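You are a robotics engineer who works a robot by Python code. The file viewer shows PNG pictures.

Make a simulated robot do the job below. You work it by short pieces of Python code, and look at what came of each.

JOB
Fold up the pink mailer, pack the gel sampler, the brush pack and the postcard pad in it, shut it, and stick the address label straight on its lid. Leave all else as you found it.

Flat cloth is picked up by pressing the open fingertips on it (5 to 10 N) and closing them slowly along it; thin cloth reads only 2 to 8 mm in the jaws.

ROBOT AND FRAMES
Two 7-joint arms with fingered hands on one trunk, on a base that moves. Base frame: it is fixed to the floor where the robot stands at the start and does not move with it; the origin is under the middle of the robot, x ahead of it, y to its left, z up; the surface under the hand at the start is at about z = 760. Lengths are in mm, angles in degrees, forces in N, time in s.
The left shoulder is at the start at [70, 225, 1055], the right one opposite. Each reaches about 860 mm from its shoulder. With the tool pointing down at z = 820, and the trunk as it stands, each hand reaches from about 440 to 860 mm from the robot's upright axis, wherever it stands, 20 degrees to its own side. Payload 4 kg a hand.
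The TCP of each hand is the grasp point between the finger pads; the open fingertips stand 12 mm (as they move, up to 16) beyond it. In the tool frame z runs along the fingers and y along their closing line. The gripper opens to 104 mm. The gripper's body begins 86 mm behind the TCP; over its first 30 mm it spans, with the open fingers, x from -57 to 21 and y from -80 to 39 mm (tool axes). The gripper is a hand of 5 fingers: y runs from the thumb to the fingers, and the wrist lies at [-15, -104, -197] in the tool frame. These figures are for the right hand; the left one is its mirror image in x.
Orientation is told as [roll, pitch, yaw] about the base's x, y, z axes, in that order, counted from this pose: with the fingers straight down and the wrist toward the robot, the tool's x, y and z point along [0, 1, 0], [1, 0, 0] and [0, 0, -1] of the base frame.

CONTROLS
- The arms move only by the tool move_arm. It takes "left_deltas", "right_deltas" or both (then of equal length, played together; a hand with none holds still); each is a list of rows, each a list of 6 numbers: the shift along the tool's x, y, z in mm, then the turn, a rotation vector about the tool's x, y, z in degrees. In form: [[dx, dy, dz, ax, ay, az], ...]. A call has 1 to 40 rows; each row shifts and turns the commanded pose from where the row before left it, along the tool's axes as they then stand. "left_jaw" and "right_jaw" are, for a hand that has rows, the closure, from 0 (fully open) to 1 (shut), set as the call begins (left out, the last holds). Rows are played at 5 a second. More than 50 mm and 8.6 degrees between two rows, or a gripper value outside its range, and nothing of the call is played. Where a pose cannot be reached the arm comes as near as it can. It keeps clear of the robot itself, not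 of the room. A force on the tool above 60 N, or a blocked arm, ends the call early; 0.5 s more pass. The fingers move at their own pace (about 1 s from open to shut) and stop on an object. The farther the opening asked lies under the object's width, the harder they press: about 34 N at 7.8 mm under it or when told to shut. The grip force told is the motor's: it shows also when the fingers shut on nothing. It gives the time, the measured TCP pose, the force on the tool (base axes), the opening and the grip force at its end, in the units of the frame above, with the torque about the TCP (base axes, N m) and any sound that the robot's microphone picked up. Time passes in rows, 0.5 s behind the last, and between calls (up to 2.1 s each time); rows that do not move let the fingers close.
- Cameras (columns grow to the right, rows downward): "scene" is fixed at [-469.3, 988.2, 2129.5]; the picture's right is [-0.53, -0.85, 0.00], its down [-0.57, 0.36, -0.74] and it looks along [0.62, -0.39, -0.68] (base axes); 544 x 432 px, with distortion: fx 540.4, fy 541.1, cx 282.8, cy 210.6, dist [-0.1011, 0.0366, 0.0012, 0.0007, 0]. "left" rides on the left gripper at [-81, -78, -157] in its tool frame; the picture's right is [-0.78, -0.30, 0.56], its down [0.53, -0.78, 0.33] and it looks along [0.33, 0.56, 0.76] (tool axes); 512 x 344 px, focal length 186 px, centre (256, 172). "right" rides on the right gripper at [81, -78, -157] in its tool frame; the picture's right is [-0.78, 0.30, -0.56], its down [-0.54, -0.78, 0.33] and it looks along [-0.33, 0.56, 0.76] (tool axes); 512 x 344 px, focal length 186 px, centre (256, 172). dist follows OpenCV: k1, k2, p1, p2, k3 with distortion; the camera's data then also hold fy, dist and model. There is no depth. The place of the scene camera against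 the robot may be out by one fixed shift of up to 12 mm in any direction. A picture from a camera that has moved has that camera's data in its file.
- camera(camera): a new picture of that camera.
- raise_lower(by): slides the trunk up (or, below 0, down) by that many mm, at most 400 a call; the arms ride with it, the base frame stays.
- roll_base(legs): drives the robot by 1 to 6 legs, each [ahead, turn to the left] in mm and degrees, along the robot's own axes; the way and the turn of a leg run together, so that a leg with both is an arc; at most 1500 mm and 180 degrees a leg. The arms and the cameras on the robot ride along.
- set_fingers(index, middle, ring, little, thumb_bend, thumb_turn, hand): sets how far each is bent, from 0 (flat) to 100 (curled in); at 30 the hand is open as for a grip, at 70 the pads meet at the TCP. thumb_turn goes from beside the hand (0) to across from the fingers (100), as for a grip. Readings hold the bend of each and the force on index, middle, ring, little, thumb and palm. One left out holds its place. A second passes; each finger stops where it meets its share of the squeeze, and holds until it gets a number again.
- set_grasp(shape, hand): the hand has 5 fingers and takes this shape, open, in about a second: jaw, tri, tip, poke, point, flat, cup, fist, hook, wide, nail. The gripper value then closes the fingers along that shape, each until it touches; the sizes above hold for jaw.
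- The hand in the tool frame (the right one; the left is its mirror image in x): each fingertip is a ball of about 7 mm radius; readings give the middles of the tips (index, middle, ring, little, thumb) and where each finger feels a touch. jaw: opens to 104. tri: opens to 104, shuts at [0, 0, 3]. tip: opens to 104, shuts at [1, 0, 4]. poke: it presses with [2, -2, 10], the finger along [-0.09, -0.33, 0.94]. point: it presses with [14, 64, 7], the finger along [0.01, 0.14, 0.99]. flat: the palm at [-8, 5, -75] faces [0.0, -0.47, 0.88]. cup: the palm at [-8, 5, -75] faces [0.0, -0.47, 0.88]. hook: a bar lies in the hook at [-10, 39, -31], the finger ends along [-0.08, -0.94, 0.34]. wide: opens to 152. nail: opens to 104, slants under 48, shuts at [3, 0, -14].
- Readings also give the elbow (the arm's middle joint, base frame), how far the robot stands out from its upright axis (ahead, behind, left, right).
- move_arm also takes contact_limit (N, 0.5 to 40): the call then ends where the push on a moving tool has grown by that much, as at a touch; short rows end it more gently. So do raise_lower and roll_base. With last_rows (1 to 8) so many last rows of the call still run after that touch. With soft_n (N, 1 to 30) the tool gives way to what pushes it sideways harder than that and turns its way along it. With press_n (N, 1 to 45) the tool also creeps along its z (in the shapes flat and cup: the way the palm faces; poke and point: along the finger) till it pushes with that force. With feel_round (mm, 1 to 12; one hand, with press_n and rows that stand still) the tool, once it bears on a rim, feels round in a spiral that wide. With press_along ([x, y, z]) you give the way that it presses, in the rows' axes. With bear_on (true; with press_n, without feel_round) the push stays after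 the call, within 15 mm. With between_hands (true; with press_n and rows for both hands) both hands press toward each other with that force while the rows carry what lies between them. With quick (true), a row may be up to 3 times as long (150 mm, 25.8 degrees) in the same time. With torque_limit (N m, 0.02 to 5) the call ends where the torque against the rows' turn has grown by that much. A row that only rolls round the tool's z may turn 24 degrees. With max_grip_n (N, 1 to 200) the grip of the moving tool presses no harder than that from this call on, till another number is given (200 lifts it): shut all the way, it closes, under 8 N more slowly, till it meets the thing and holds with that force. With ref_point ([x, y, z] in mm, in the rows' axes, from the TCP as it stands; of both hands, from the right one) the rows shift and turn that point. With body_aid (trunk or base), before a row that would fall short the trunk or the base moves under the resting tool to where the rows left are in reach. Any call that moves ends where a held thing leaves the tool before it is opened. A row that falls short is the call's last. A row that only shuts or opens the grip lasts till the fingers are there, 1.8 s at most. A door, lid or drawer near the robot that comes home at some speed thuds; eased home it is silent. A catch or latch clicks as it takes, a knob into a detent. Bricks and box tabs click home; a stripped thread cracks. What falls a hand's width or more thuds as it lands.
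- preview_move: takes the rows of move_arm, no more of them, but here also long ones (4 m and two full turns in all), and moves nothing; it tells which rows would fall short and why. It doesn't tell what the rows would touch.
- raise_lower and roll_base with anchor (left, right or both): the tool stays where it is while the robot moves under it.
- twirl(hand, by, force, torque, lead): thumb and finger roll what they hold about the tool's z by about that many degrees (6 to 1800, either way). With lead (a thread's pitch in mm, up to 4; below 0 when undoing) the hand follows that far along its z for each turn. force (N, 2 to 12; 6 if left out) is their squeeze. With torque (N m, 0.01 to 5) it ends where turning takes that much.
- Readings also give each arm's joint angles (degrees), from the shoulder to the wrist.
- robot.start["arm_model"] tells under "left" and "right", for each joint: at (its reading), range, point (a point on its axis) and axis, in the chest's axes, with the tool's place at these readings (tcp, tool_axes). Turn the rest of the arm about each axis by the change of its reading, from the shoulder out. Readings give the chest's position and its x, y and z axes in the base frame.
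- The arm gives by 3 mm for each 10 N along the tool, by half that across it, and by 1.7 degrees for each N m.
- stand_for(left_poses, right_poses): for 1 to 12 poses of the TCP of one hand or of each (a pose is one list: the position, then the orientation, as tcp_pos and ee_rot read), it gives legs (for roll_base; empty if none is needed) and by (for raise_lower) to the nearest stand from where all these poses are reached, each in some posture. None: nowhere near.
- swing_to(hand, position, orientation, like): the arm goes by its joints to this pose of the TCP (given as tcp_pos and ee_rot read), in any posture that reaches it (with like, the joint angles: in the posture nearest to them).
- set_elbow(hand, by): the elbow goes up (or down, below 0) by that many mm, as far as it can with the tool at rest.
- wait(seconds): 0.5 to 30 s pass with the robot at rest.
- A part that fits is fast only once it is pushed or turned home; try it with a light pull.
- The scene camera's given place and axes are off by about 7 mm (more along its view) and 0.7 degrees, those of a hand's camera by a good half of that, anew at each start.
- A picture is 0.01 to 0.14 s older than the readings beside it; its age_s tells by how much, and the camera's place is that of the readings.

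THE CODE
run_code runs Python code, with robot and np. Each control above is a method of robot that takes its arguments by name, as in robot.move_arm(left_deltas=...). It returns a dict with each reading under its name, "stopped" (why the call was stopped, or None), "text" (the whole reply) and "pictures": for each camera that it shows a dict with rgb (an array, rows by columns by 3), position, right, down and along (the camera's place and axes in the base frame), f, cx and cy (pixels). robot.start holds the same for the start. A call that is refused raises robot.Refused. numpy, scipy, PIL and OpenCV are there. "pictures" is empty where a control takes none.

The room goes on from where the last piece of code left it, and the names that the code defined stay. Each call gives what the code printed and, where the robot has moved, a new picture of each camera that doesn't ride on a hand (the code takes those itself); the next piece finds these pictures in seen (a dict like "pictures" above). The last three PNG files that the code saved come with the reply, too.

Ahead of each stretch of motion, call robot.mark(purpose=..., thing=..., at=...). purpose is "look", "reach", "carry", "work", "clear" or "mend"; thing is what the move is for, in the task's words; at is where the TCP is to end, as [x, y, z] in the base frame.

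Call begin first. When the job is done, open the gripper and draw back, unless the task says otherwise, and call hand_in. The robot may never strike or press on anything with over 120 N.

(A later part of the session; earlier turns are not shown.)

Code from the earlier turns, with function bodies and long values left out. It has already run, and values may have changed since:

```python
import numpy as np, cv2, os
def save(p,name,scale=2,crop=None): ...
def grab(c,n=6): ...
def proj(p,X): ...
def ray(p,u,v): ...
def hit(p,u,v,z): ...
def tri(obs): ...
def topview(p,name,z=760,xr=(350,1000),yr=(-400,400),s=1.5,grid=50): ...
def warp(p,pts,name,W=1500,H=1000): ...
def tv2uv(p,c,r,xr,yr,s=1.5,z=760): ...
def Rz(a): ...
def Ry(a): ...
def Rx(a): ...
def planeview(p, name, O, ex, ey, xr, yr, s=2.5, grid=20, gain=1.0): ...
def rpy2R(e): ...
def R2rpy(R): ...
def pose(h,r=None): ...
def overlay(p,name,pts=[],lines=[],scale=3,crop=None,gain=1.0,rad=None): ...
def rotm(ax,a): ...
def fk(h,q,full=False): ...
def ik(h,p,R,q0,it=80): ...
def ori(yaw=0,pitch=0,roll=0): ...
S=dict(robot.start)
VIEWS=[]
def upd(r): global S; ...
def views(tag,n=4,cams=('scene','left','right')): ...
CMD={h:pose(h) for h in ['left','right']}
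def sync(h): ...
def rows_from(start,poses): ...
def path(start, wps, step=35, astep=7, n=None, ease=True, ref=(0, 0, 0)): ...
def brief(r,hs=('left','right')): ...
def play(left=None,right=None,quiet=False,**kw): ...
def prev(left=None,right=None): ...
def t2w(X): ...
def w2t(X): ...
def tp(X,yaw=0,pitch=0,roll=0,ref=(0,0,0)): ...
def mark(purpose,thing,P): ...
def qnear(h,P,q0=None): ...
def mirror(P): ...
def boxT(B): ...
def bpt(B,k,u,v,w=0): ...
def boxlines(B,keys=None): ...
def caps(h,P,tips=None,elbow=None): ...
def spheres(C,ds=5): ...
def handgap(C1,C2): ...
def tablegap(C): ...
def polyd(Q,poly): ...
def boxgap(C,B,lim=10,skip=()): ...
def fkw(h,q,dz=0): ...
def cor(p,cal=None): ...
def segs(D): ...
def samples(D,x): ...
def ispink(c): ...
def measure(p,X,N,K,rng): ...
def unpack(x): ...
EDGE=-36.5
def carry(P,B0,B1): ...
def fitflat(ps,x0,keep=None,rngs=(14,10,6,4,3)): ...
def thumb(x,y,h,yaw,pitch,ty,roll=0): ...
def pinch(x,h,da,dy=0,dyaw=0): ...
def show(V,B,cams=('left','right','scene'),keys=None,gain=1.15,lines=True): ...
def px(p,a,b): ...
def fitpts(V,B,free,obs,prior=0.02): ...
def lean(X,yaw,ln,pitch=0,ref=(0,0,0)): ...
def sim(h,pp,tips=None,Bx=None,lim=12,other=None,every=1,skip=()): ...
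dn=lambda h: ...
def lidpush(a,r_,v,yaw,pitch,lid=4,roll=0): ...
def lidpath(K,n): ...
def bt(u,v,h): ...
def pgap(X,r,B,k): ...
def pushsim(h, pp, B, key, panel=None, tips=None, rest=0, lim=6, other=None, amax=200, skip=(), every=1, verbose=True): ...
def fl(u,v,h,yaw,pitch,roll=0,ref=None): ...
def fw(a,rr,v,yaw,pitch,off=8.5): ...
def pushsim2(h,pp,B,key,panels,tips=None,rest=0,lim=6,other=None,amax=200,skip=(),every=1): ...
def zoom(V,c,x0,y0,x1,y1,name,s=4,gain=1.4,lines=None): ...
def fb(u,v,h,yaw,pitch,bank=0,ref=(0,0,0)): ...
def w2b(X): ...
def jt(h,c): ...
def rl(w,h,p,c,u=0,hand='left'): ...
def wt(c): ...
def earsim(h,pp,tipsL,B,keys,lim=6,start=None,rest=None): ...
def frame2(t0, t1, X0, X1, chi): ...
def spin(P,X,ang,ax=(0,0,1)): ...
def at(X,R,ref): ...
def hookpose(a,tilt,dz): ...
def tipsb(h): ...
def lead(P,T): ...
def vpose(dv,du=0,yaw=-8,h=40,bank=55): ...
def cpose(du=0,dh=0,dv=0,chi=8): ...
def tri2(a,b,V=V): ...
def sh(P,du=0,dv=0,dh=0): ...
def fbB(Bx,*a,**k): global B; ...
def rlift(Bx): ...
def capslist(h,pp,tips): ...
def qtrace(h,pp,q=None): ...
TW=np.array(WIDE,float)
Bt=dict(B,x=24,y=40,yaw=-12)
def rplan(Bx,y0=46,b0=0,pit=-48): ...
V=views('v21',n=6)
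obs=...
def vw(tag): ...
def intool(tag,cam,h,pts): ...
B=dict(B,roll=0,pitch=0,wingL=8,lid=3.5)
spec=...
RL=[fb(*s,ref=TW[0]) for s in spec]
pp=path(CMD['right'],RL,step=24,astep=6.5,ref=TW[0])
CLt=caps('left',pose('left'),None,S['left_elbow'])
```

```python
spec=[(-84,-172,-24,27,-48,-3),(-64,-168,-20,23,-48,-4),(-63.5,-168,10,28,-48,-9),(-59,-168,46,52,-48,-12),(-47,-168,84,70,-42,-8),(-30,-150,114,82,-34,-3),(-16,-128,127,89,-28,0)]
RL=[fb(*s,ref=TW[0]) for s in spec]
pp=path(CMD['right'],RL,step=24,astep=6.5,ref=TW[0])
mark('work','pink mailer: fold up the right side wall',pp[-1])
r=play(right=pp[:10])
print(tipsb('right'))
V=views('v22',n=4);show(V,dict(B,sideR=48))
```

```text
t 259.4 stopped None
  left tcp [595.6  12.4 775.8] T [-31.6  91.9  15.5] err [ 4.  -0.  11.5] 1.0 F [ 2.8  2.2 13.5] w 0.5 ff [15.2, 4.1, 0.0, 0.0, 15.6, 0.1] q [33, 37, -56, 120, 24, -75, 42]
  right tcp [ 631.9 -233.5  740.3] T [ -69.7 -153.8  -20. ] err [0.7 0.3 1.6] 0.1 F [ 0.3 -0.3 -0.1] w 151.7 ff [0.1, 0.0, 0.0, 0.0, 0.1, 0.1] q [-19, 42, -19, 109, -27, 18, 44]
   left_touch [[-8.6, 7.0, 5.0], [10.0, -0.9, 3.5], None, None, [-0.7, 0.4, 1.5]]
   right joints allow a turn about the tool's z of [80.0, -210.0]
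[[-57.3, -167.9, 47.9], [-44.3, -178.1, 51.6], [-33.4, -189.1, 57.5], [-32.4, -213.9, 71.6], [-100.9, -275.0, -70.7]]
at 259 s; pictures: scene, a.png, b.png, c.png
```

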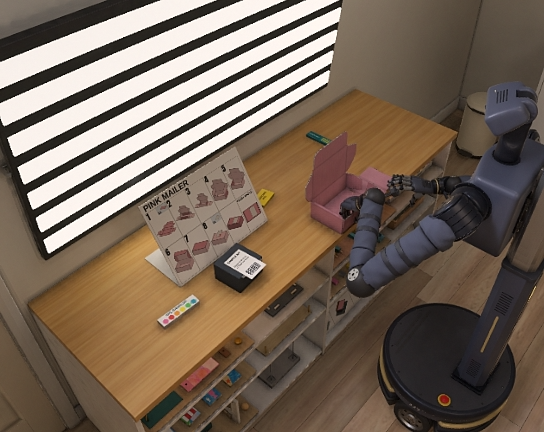

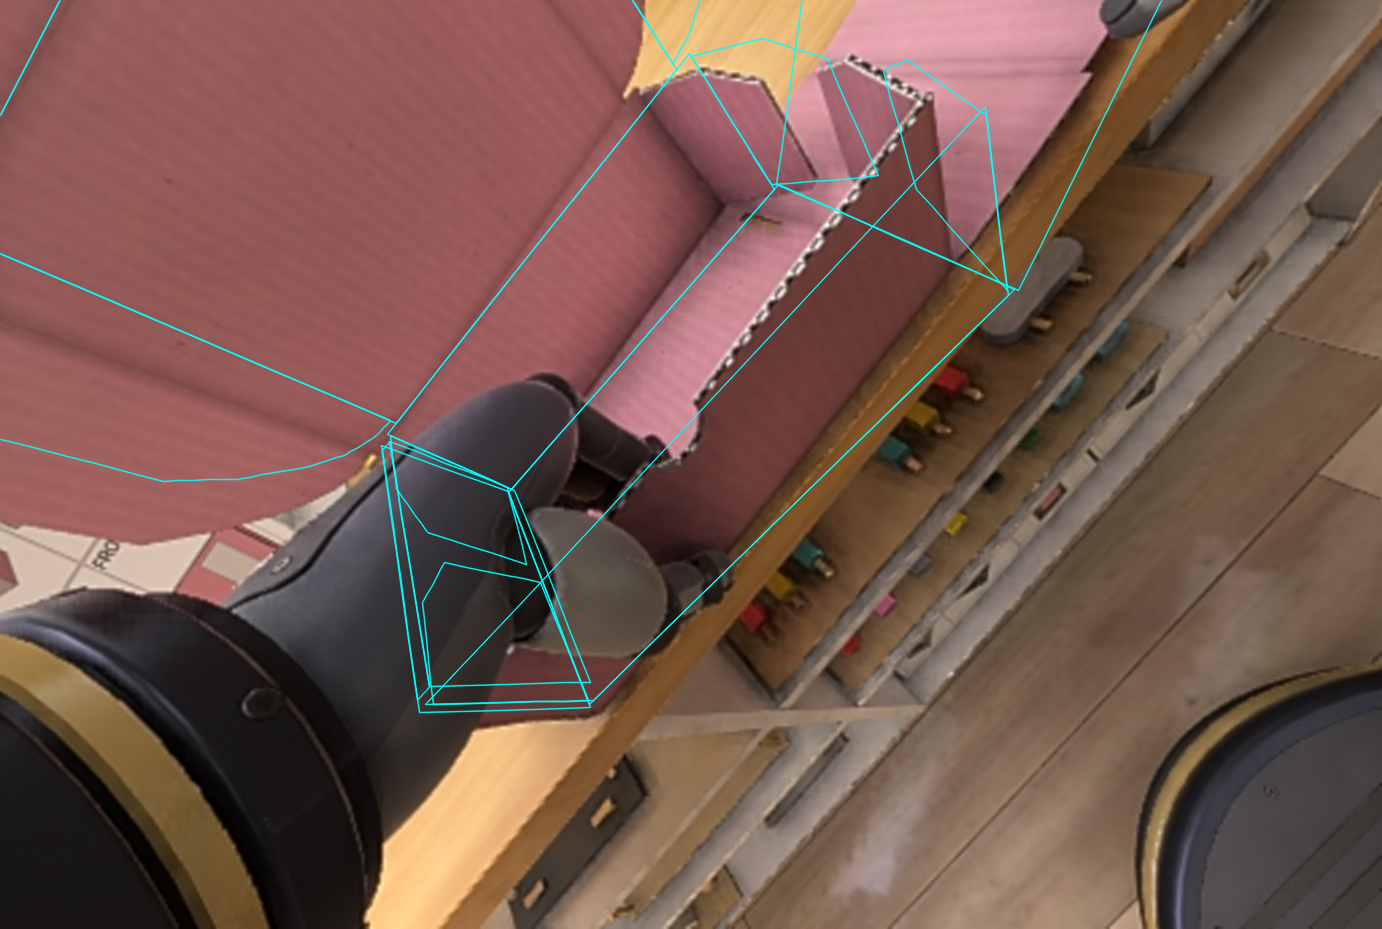

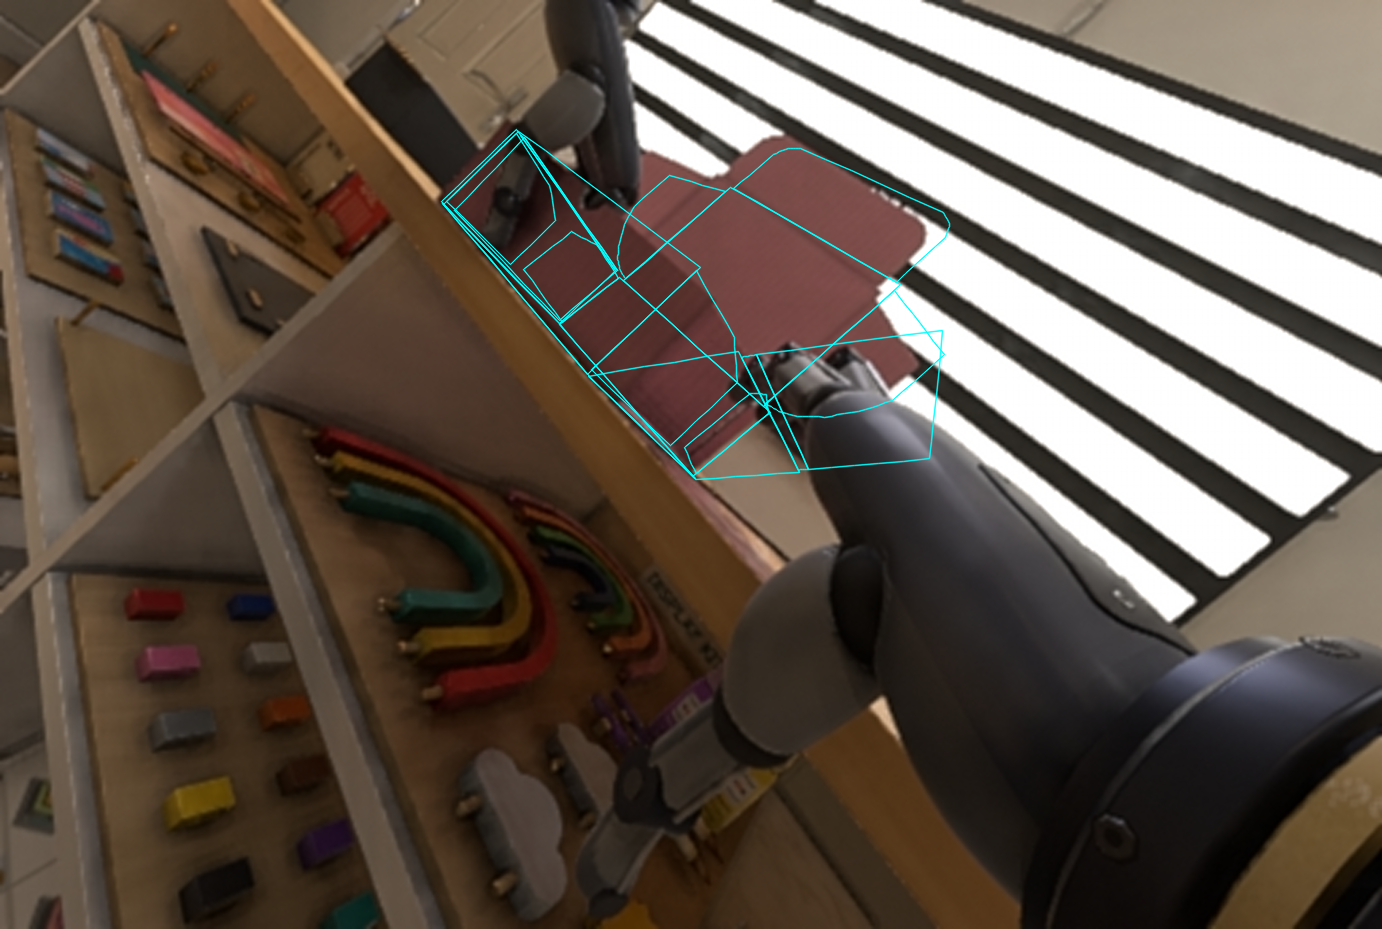

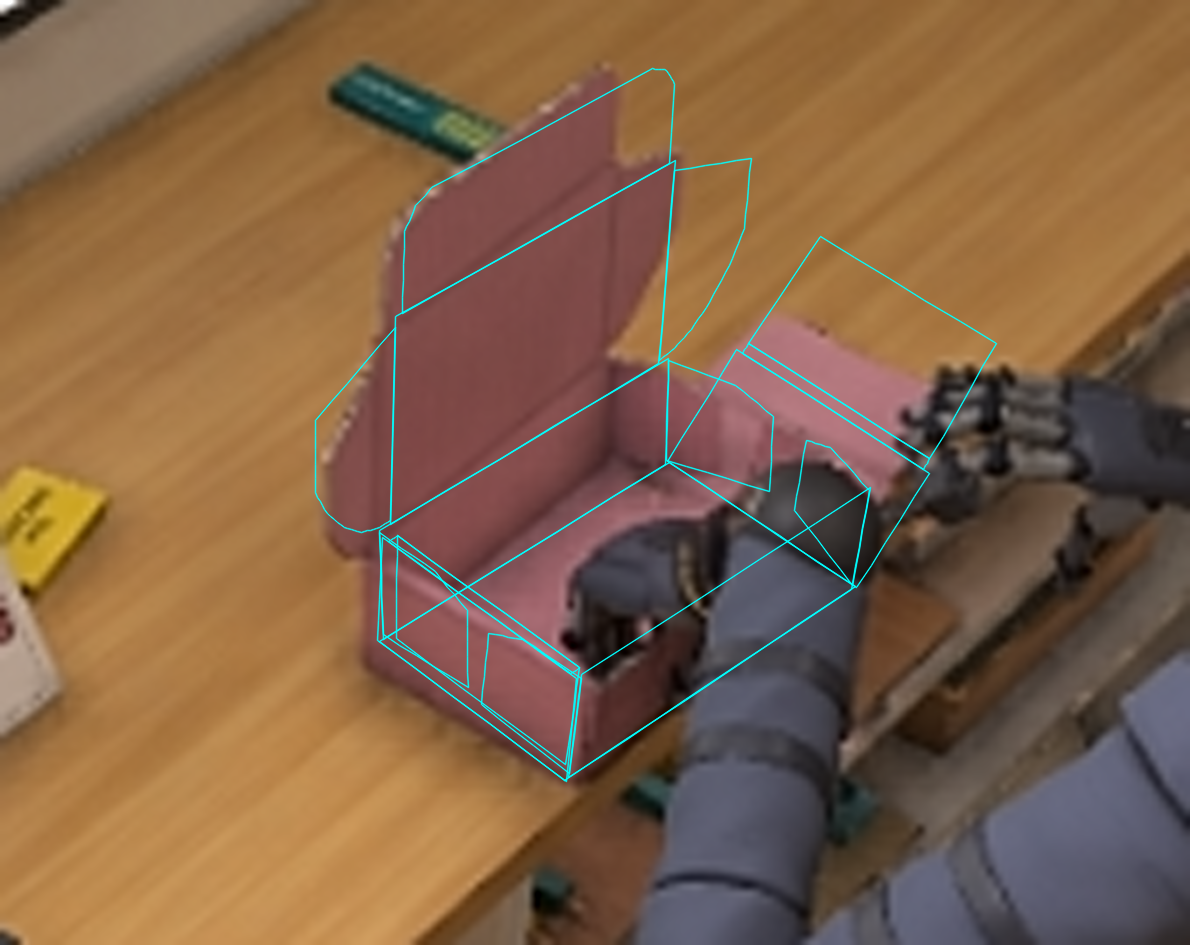

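```python
V=views('v22b',n=10);show(V,B,lines=False)
obs=[('left','back',141.4,-109.8,640,92),('left','base',69,-109.8,726,204),('left','front',-142.4,-109.8,932,97),('left','base',-70.3,-112.7,955,262),('left','sideR',-70.3,-186,1093,73),('left','earBR',124,-174,763,82),('left','earFR',-137,-151,851,59),
('scene','back',141.4,-109.8,613,357),('scene','base',69,-109.8,612,455),('scene','innerR',63,-263.5,775,311),('scene','wingR',248,-165,684,153),('scene','base',-70.3,112.7,580,782),('scene','base',70.3,112.7,365,662)]
B=fitpts(V,dict(B,sideR=3),['x','y','yaw','front','back','lid','earBR','earFR','sideR','rollR'],obs)
show(V,B,cams=('left','scene'))
zoom(V,'right',560,340,860,640,'c.png',s=4,gain=2)
```

```text
{'x': 37.5, 'y': 58.9, 'yaw': -0.0, 'front': 82.8, 'back': 85.5, 'lid': 2.6, 'earBR': 74.8, 'earFR': 70.7, 'sideR': 7.7, 'rollR': -0.7} res [-1.6, -1.9, -0.3, 1.1, 0.1, -0.2, 1.0, 1.5, -0.1, 0.0, 0.2, 0.1, -1.1, -1.5, 0.3, -0.4, 0.0, 0.6, 0.4, 0.0, 0.2, -0.5, -0.5, 0.6, -0.4, -0.0]
at 259 s; pictures: a.png, b.png, c.png
```

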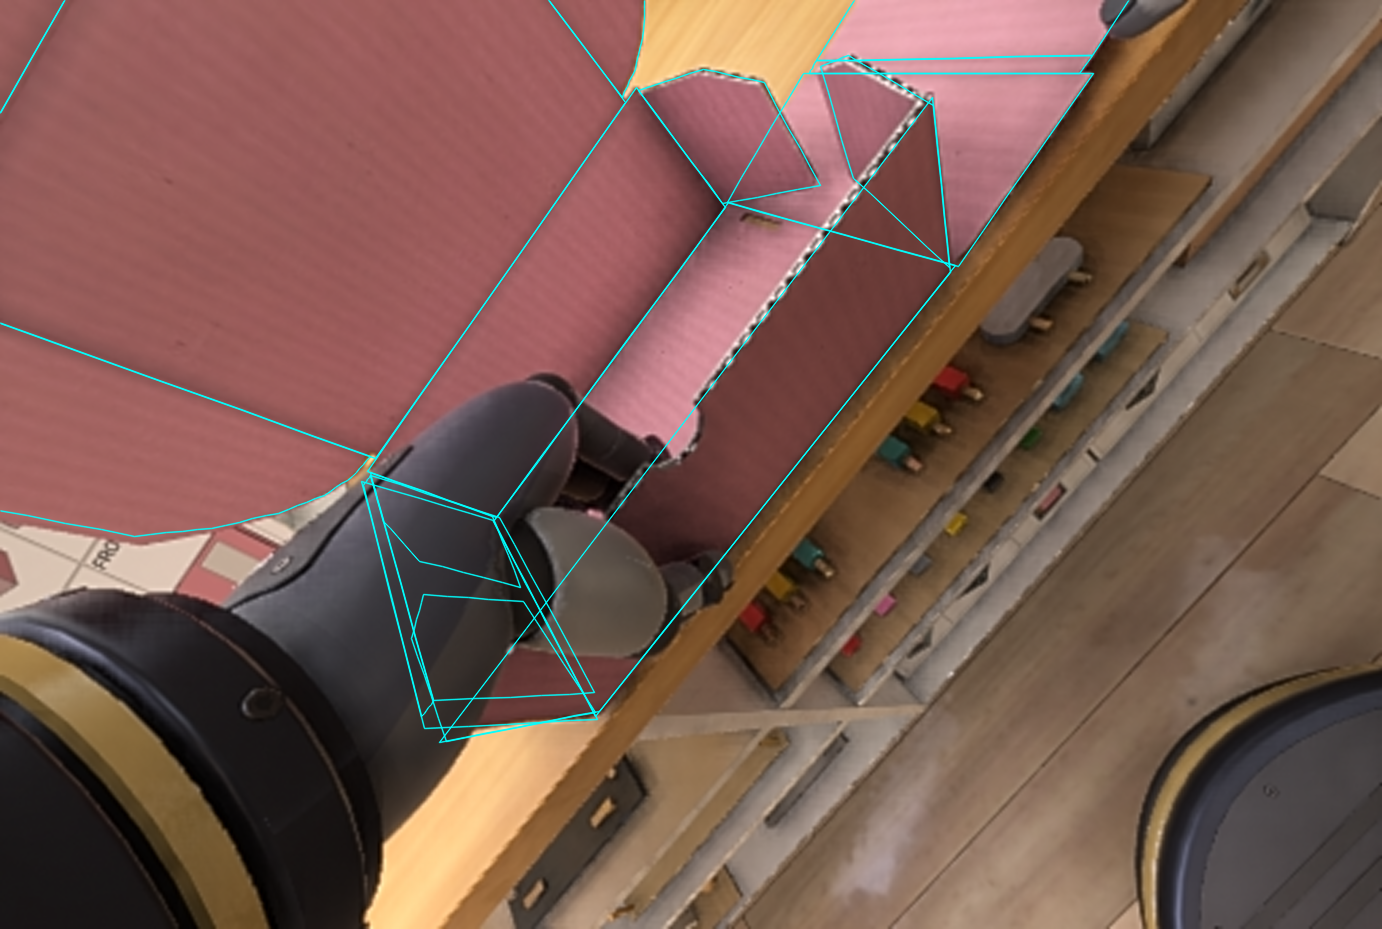

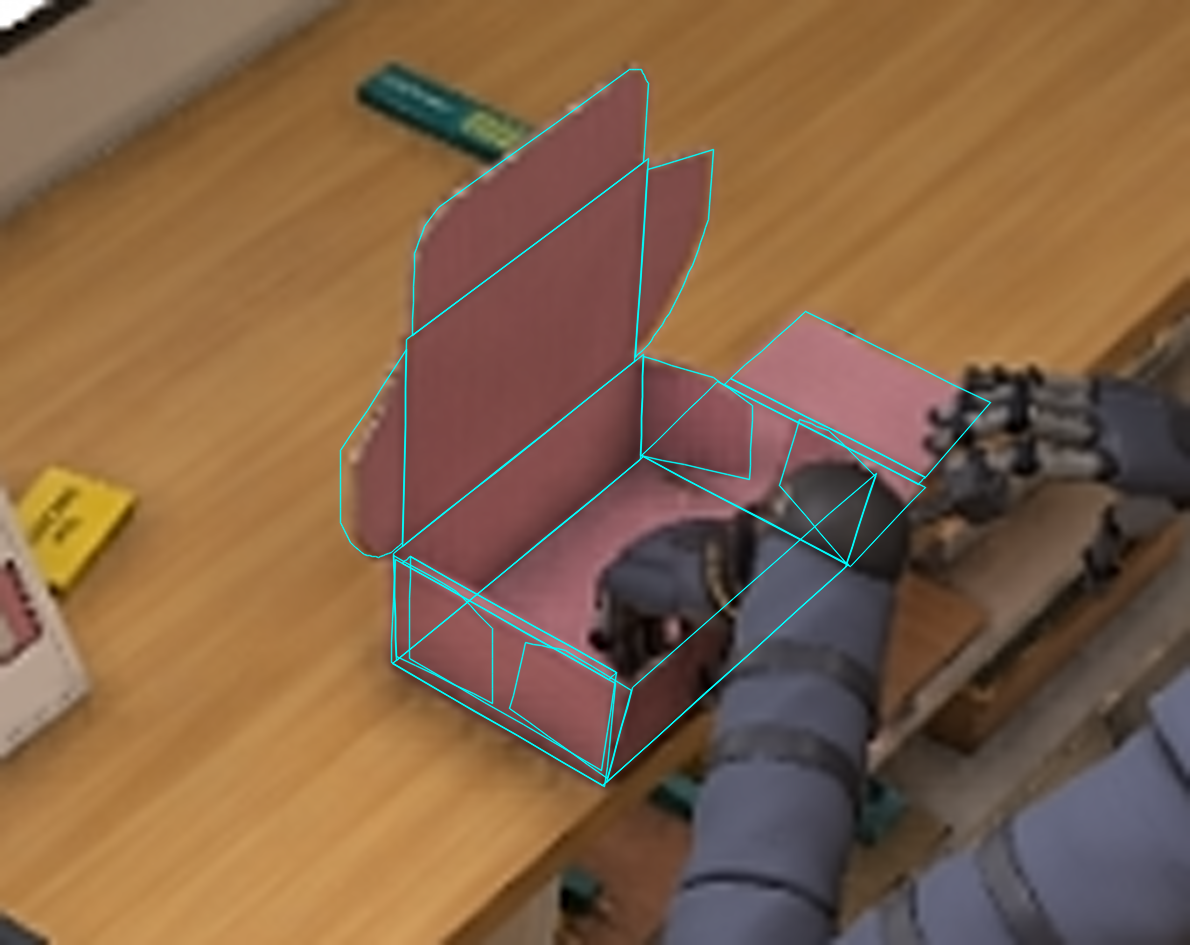

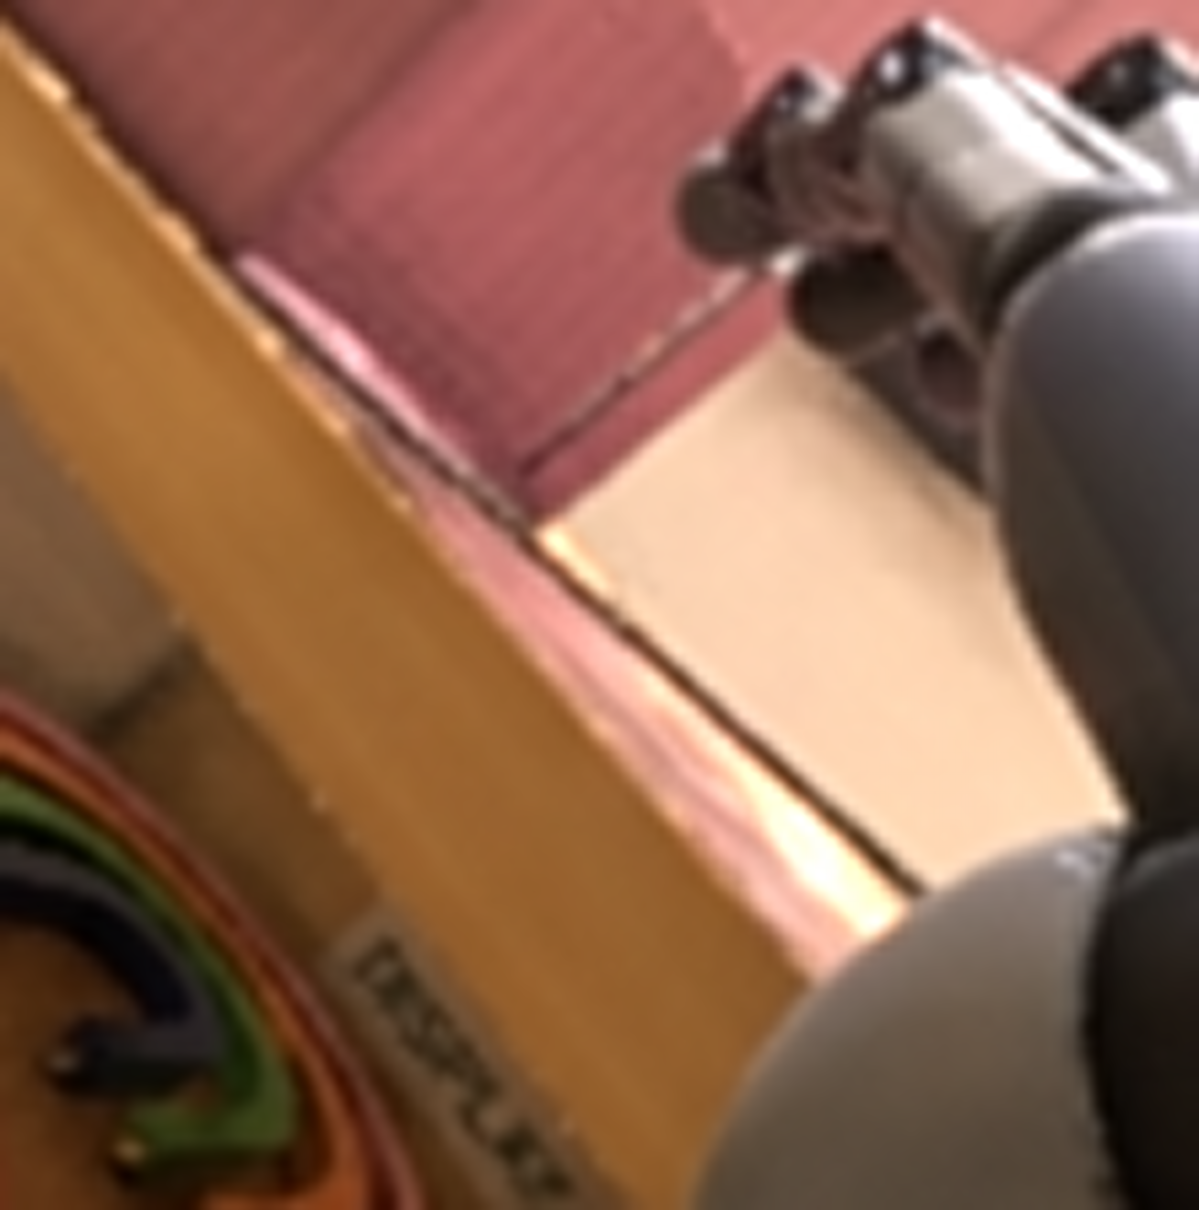

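```python
Rin=fb(-92,-234,9,22,-55,0,ref=TW[0])
pp=path(CMD['right'],[fb(-98,-212,42,34,-52,-5,ref=TW[0]),Rin],step=25,astep=6.5,ref=TW[0]);print(len(pp))
sim('right',pp,TW,B,lim=14)
mark('mend','pink mailer: right side panel, get under it again',Rin)
r=play(right=pp)
print(tipsb('right'))
V=views('v23',n=6);show(V,B)
zoom(V,'right',560,240,960,560,'c.png',s=3,gain=2)
```

```text
7
0 [ -74 -161  -23] [-21  41 -17 109 -26  19  42] e0 tab 42.3 f1  
1 [ -80 -172  -25] [-25  38 -13 109 -24  21  41] e0 tab 41.4 f1  
2 [ -85 -183  -29] [-28  35 -10 108 -22  22  39] e0 tab 39.2 f1  
3 [ -87 -189  -35] [-30  30  -7 107 -21  23  37] e0 tab 34.9 f1  
4 [ -88 -193  -47] [-31  25  -5 105 -20  25  35] e0 tab 24 f1  
5 [ -86 -195  -60] [-30  20  -4 102 -19  26  32] e0 tab 12.1 f1 innerR/f2:10.5 innerR/f1:13.5 
6 [ -85 -194  -67] [-30  18  -4 100 -19  27  31] e0 tab 5.6 f2 innerR/f2:12 
t 261.4 stopped None
  left tcp [595.5  12.3 775.7] T [-31.8  91.8  15.4] err [ 3.9 -0.1 11.4] 1.0 F [ 2.8  2.3 13.2] w 0.6 ff [15.5, 4.2, 0.1, 0.0, 15.9, 0.0] q [33, 37, -56, 120, 24, -75, 42]
  right tcp [ 628.6 -275.9  692.9] T [ -85.4 -193.3  -67.4] err [-0.1  1.2 -0.5] 0.2 F [ 0.4 -0.4 -0.6] w 151.7 ff [0.0, 0.0, 0.0, 0.0, 0.0, 0.0] q [-30, 17, -3, 100, -20, 27, 32]
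   left_touch [[-8.2, 6.9, 3.8], [9.7, -0.9, 3.5], None, None, [-0.6, -0.1, 2.0]]
   right joints allow a turn about the tool's z of [50.0, -200.0]
[[-91.6, -233.1, 8.2], [-85.3, -248.8, 8.5], [-81.4, -264.8, 10.8], [-93.0, -289.5, 19.0], [-177.6, -274.9, -127.0]]
at 261 s; pictures: scene, a.png, b.png, c.png
```

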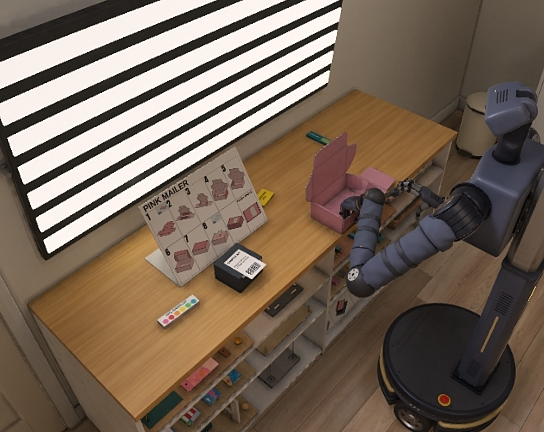

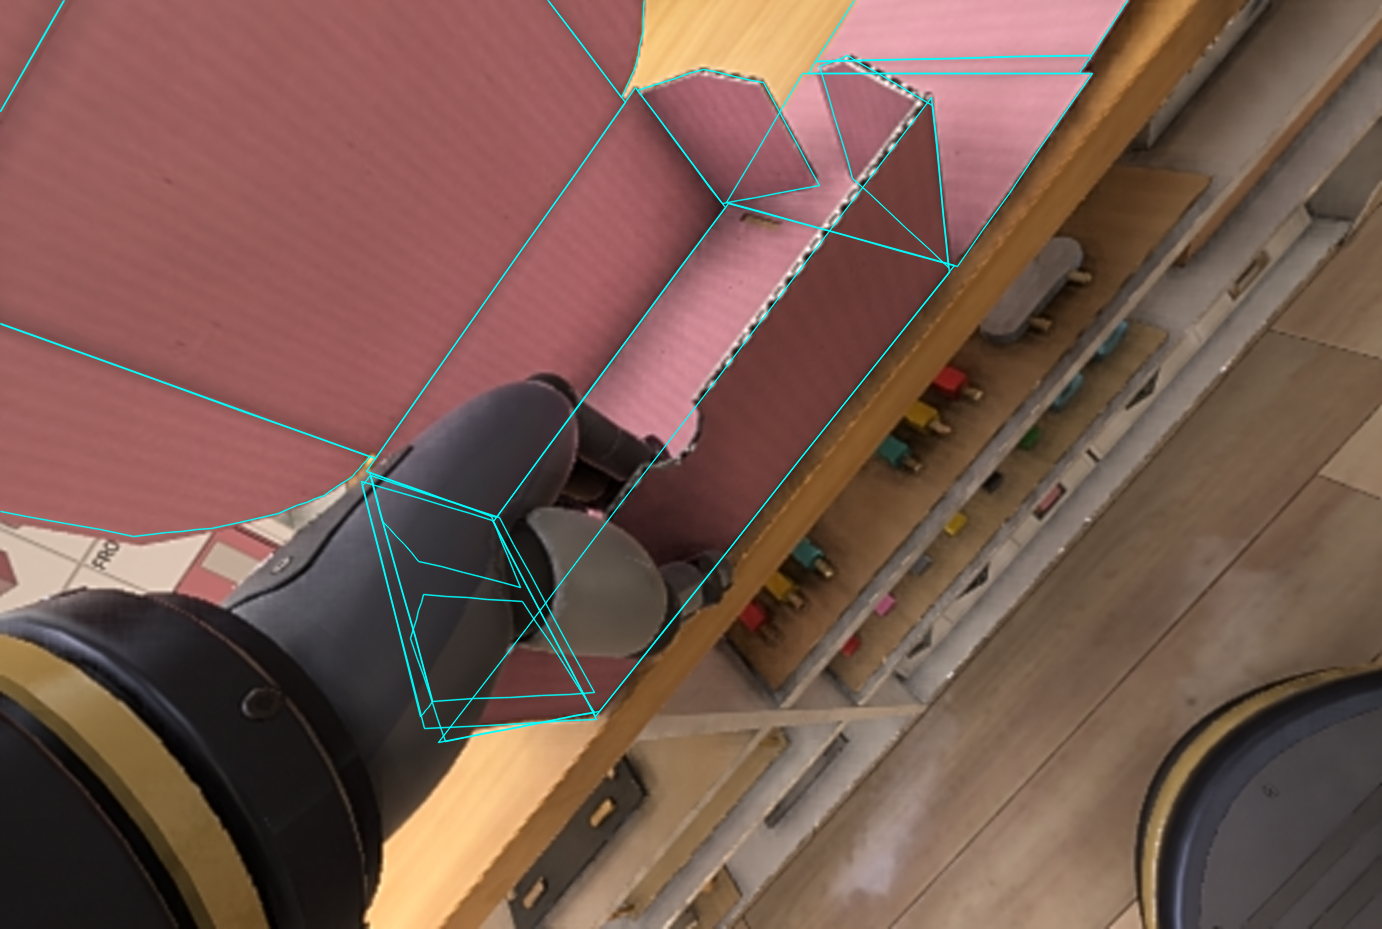

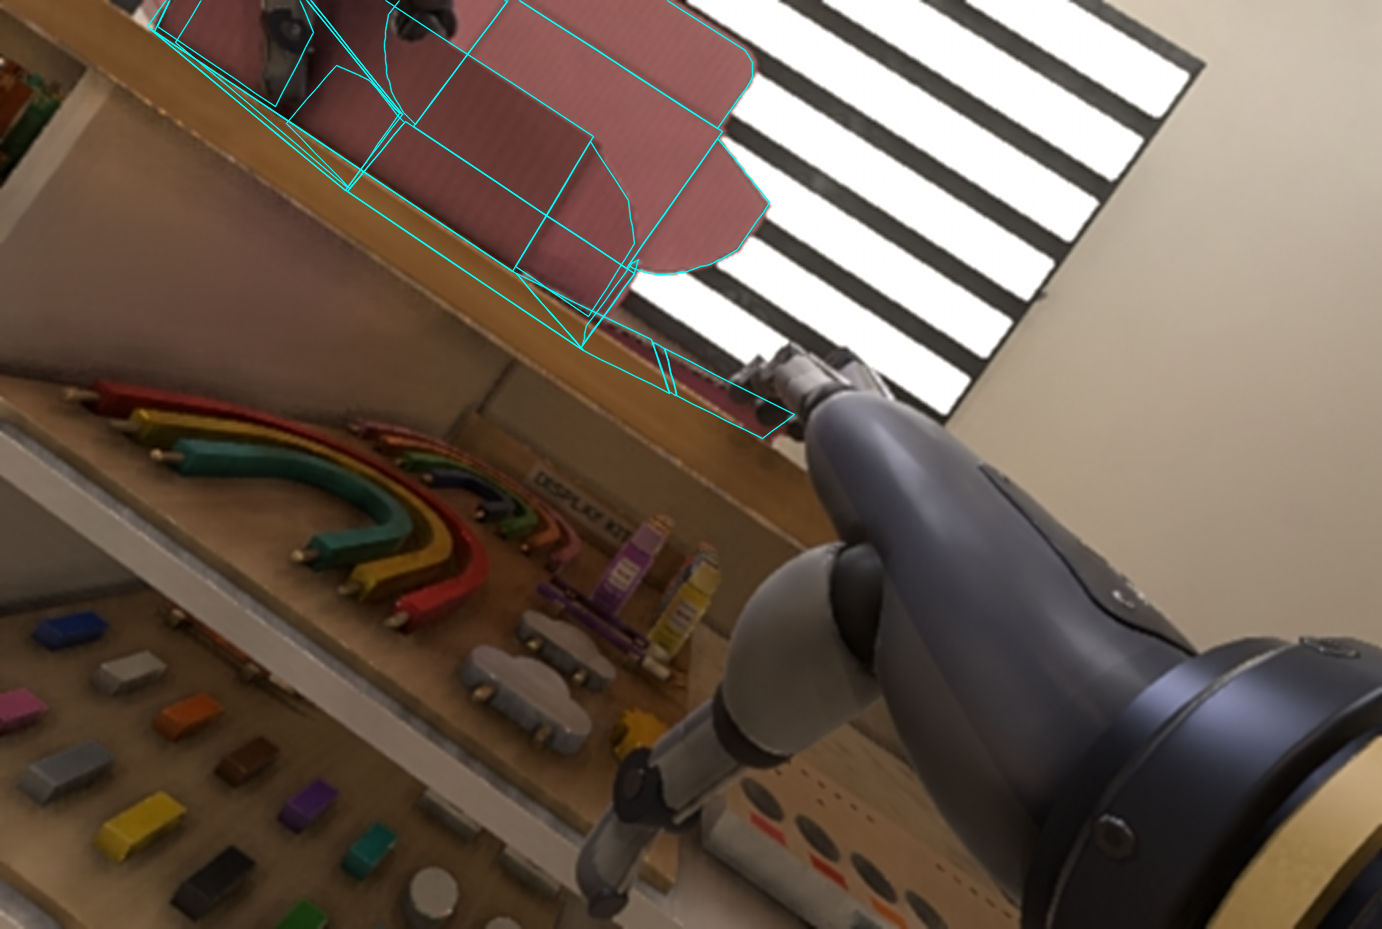

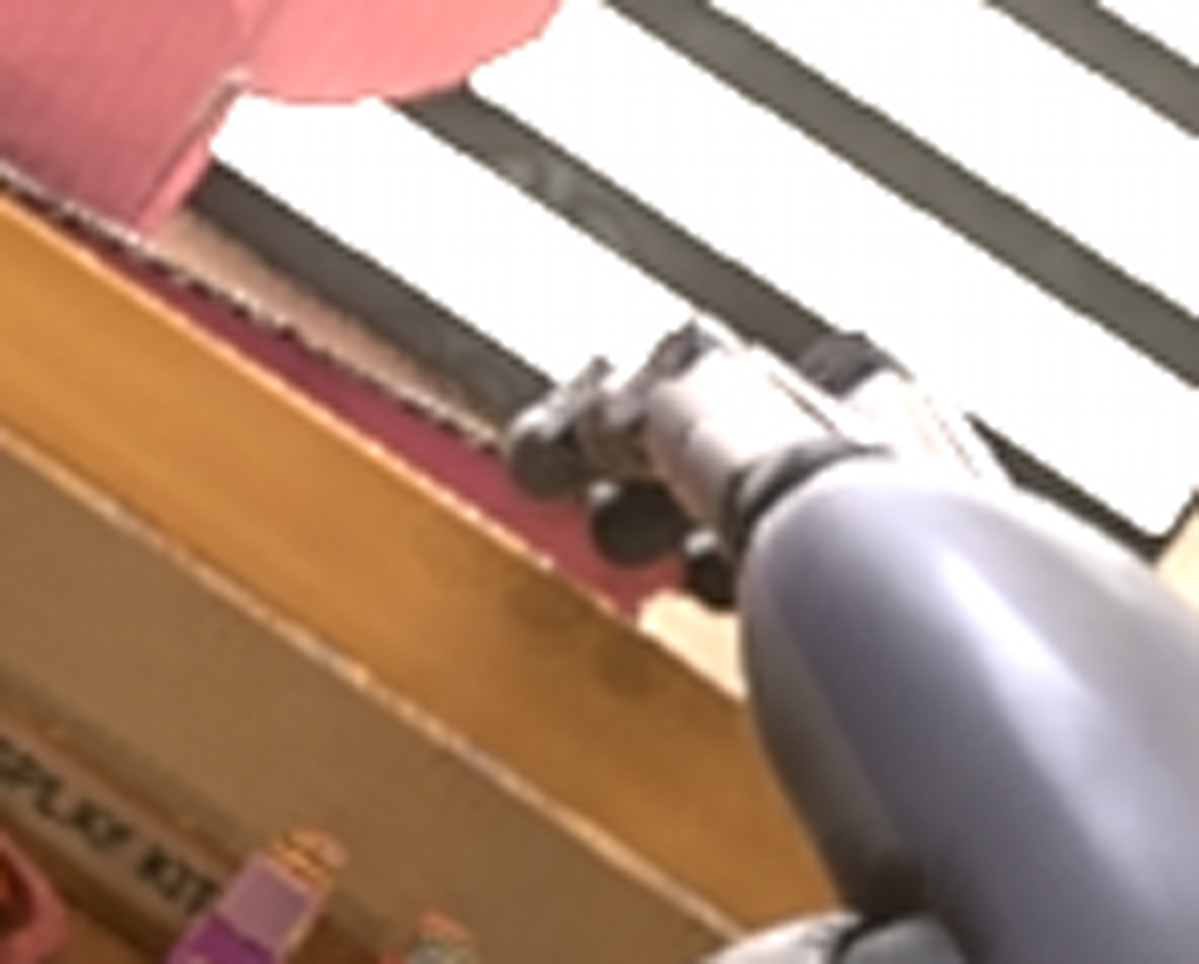

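```python
C=cor(V['right'])
def onplane(C,a,b,axis,val):
    q=px(C,a,b) if 'disp' in C else None
    d=ray(C,*q);o=w2b(C['position']);d=w2b(C['position']+d)-o;return np.round(o+d*(val-o[axis])/d[axis],1)
C['disp']=V['right']['disp']
print(onplane(C,725.6,386.6,0,-64.5),onplane(C,660,351,0,-66),onplane(C,742,425,0,-74))
spec=[(-70,-238,9.5,22,-55,0),(-43,-238,9.8,22,-55,0),(-42,-232,36,27,-55,-4),(-46,-202,54,38,-52,-8),(-50,-172,56,50,-48,-10)]
RL=[fb(*s,ref=TW[0]) for s in spec]
p1=path(CMD['right'],RL[:2],n=4,ref=TW[0],ease=False);p2=path(RL[1],RL[2:],step=20,astep=6,ref=TW[0],ease=False);pp=p1+p2
out=pushsim2('right',pp,dict(B,earFR=90,earBR=90),'sideR',('sideR','spineR','innerR'),tips=TW,amax=95,rest=8)
prev(right=pp)
```

```text
[ -64.5 -227.2   12.8] [ -66.  -191.     9.2] [ -74.  -244.2    0.3]
0 sideR 8 f2 innerR [ -69 -270] d4 | [-28  18  -4  99 -20  27  33] e0 tab 1.7 f1  
1 sideR 9 f0 innerR [ -68 -238] d1 | [-26  19  -4  98 -19  26  33] e0 tab 2 f1  
2 sideR 9 f0 innerR [ -55 -239] d1 | [-24  19  -5  97 -19  25  33] e0 tab 1.3 f0  
3 sideR 9 f0 innerR [ -43 -238] d0 | [-22  20  -6  96 -19  24  33] e0 tab -3.2 f2p  
4 sideR 18 f0 innerR [ -42 -238] d1 | [-21  24  -7  99 -19  23  35] e0 tab 13.8 palm  
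5 sideR 25 f0 innerR [ -42 -234] d2 | [-20  30 -10 100 -19  22  37] e0 tab 20.2 palm  
6 sideR 32 f0 innerR [ -44 -224] d1 | [-18  35 -13 102 -20  21  40] e0 tab 29.9 palm  
7 sideR 38 f0 innerR [ -46 -213] d1 | [-14  40 -18 103 -20  21  42] e0 tab 28.7 thumb  
8 sideR 44 f0 innerR [ -48 -203] d1 | [-10  44 -23 102 -21  21  45] e0 tab 24 thumb  
9 sideR 50 f0 innerR [ -50 -193] d0 | [ -4  48 -29 102 -22  23  48] e0 tab 18.6 thumb  
preview 10 rows: every row is in reach
right fingertips at the last pose, as now bent (base frame): [[675.0, -178.0, 818.0], [691.0, -184.0, 821.0], [704.0, -192.0, 825.0], [712.0, -216.0, 839.0], [657.0, -291.0, 698.0]]
at 261 s; pictures: scene
```

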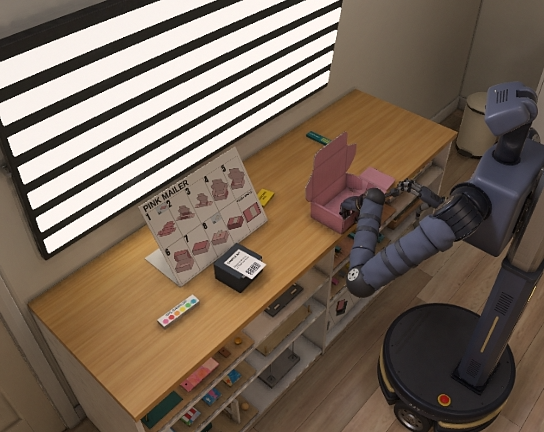

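```python
B=dict(B,sideR=6,rollR=0)
spec=[(-80,-254,8.6,20,-49,0),(-46,-254,8.6,20,-49,0),(-43,-238,24,23,-51,-2),(-42,-222,42,29,-53,-5),(-46,-198,55,39,-52,-8),(-50,-172,56,50,-48,-10)]
RL=[fb(*s,ref=TW[0]) for s in spec]
p1=path(CMD['right'],RL[:1],n=2,ref=TW[0],ease=False)+path(RL[0],RL[1:2],n=4,ref=TW[0],ease=False);p2=path(RL[1],RL[2:],step=18,astep=6,ref=TW[0],ease=False);pp=p1+p2
out=pushsim2('right',pp,dict(B,earFR=90,earBR=90),'sideR',('sideR','spineR','innerR'),tips=TW,amax=95,rest=6)
mark('work','pink mailer: fold up the right side wall',pp[-1])
r=play(right=pp[:9])
print(tipsb('right'))
V=views('v24',n=4);show(V,out[8])
```

```text
0 sideR 6 f1 innerR [ -78 -260] d9 | [-31  20  -3 103 -20  22  34] e0 tab 2.2 f1  
1 sideR 6 f1 innerR [ -73 -270] d6 | [-31  22  -3 105 -19  17  35] e0 tab 0.9 f1  
2 sideR 6 f0 innerR [ -71 -254] d2 | [-30  23  -4 105 -19  17  36] e0 tab 0.9 f1  
3 sideR 7 f0 innerR [ -63 -254] d0 | [-28  23  -5 104 -19  16  36] e0 tab 0.9 f1  
4 sideR 7 f0 innerR [ -62 -257] d0 | [-27  24  -5 103 -19  15  36] e0 tab 0.9 f1  
5 sideR 7 f0 innerR [ -62 -259] d0 | [-25  24  -6 102 -18  15  36] e0 tab 0.9 f1  
6 sideR 13 f0 innerR [ -44 -243] d2 | [-24  25  -7 103 -19  16  36] e0 tab 10.8 f2p  
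7 sideR 19 f0 innerR [ -42 -235] d1 | [-22  27  -9 103 -19  17  36] e0 tab 18.9 palm  
8 sideR 26 f0 innerR [ -42 -228] d1 | [-20  31 -11 103 -19  19  37] e0 tab 23.5 palm  
9 sideR 33 f0 innerR [ -44 -221] d1 | [-17  36 -14 103 -19  20  39] e0 tab 30.8 palm  
10 sideR 39 f0 innerR [ -46 -212] d1 | [-14  40 -18 103 -19  21  41] e0 tab 27.9 thumb  
11 sideR 44 f0 innerR [ -48 -202] d1 | [-10  45 -23 102 -20  22  44] e0 tab 23.7 thumb  
12 sideR 50 f0 innerR [ -50 -193] d1 | [ -4  48 -29 102 -21  22  48] e0 tab 18.6 thumb  
t 264.1 stopped None
  left tcp [595.5  12.2 775.6] T [-31.8  91.7  15.3] err [ 3.9 -0.2 11.3] 1.0 F [ 2.2  1.1 13.8] w 0.6 ff [15.7, 4.4, 0.1, 0.1, 16.2, 0.0] q [33, 37, -56, 120, 24, -75, 42]
  right tcp [ 679.6 -260.   730.6] T [ -32.  -193.2  -29.7] err [-0.3 -0.7  1.4] 0.2 F [ 0.7 -0.8 -1. ] w 151.7 ff [0.6, 0.5, 0.0, 0.0, 0.0, 0.0] q [-20, 30, -10, 102, -20, 19, 38]
   left_touch [[-8.0, 7.8, 4.5], [9.6, -0.9, 3.1], None, None, [-1.8, 0.1, 1.8]]
   right_touch [[10.4, 85.1, -32.9], [-7.1, 93.2, -34.1], None, None, None]
   right joints allow a turn about the tool's z of [60.0, -220.0]
[[-42.3, -222.4, 43.8], [-32.8, -236.4, 45.5], [-28.5, -251.7, 49.7], [-36.2, -277.2, 59.8], [-120.0, -287.0, -87.1]]
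at 264 s; pictures: scene, a.png, b.png, c.png
```

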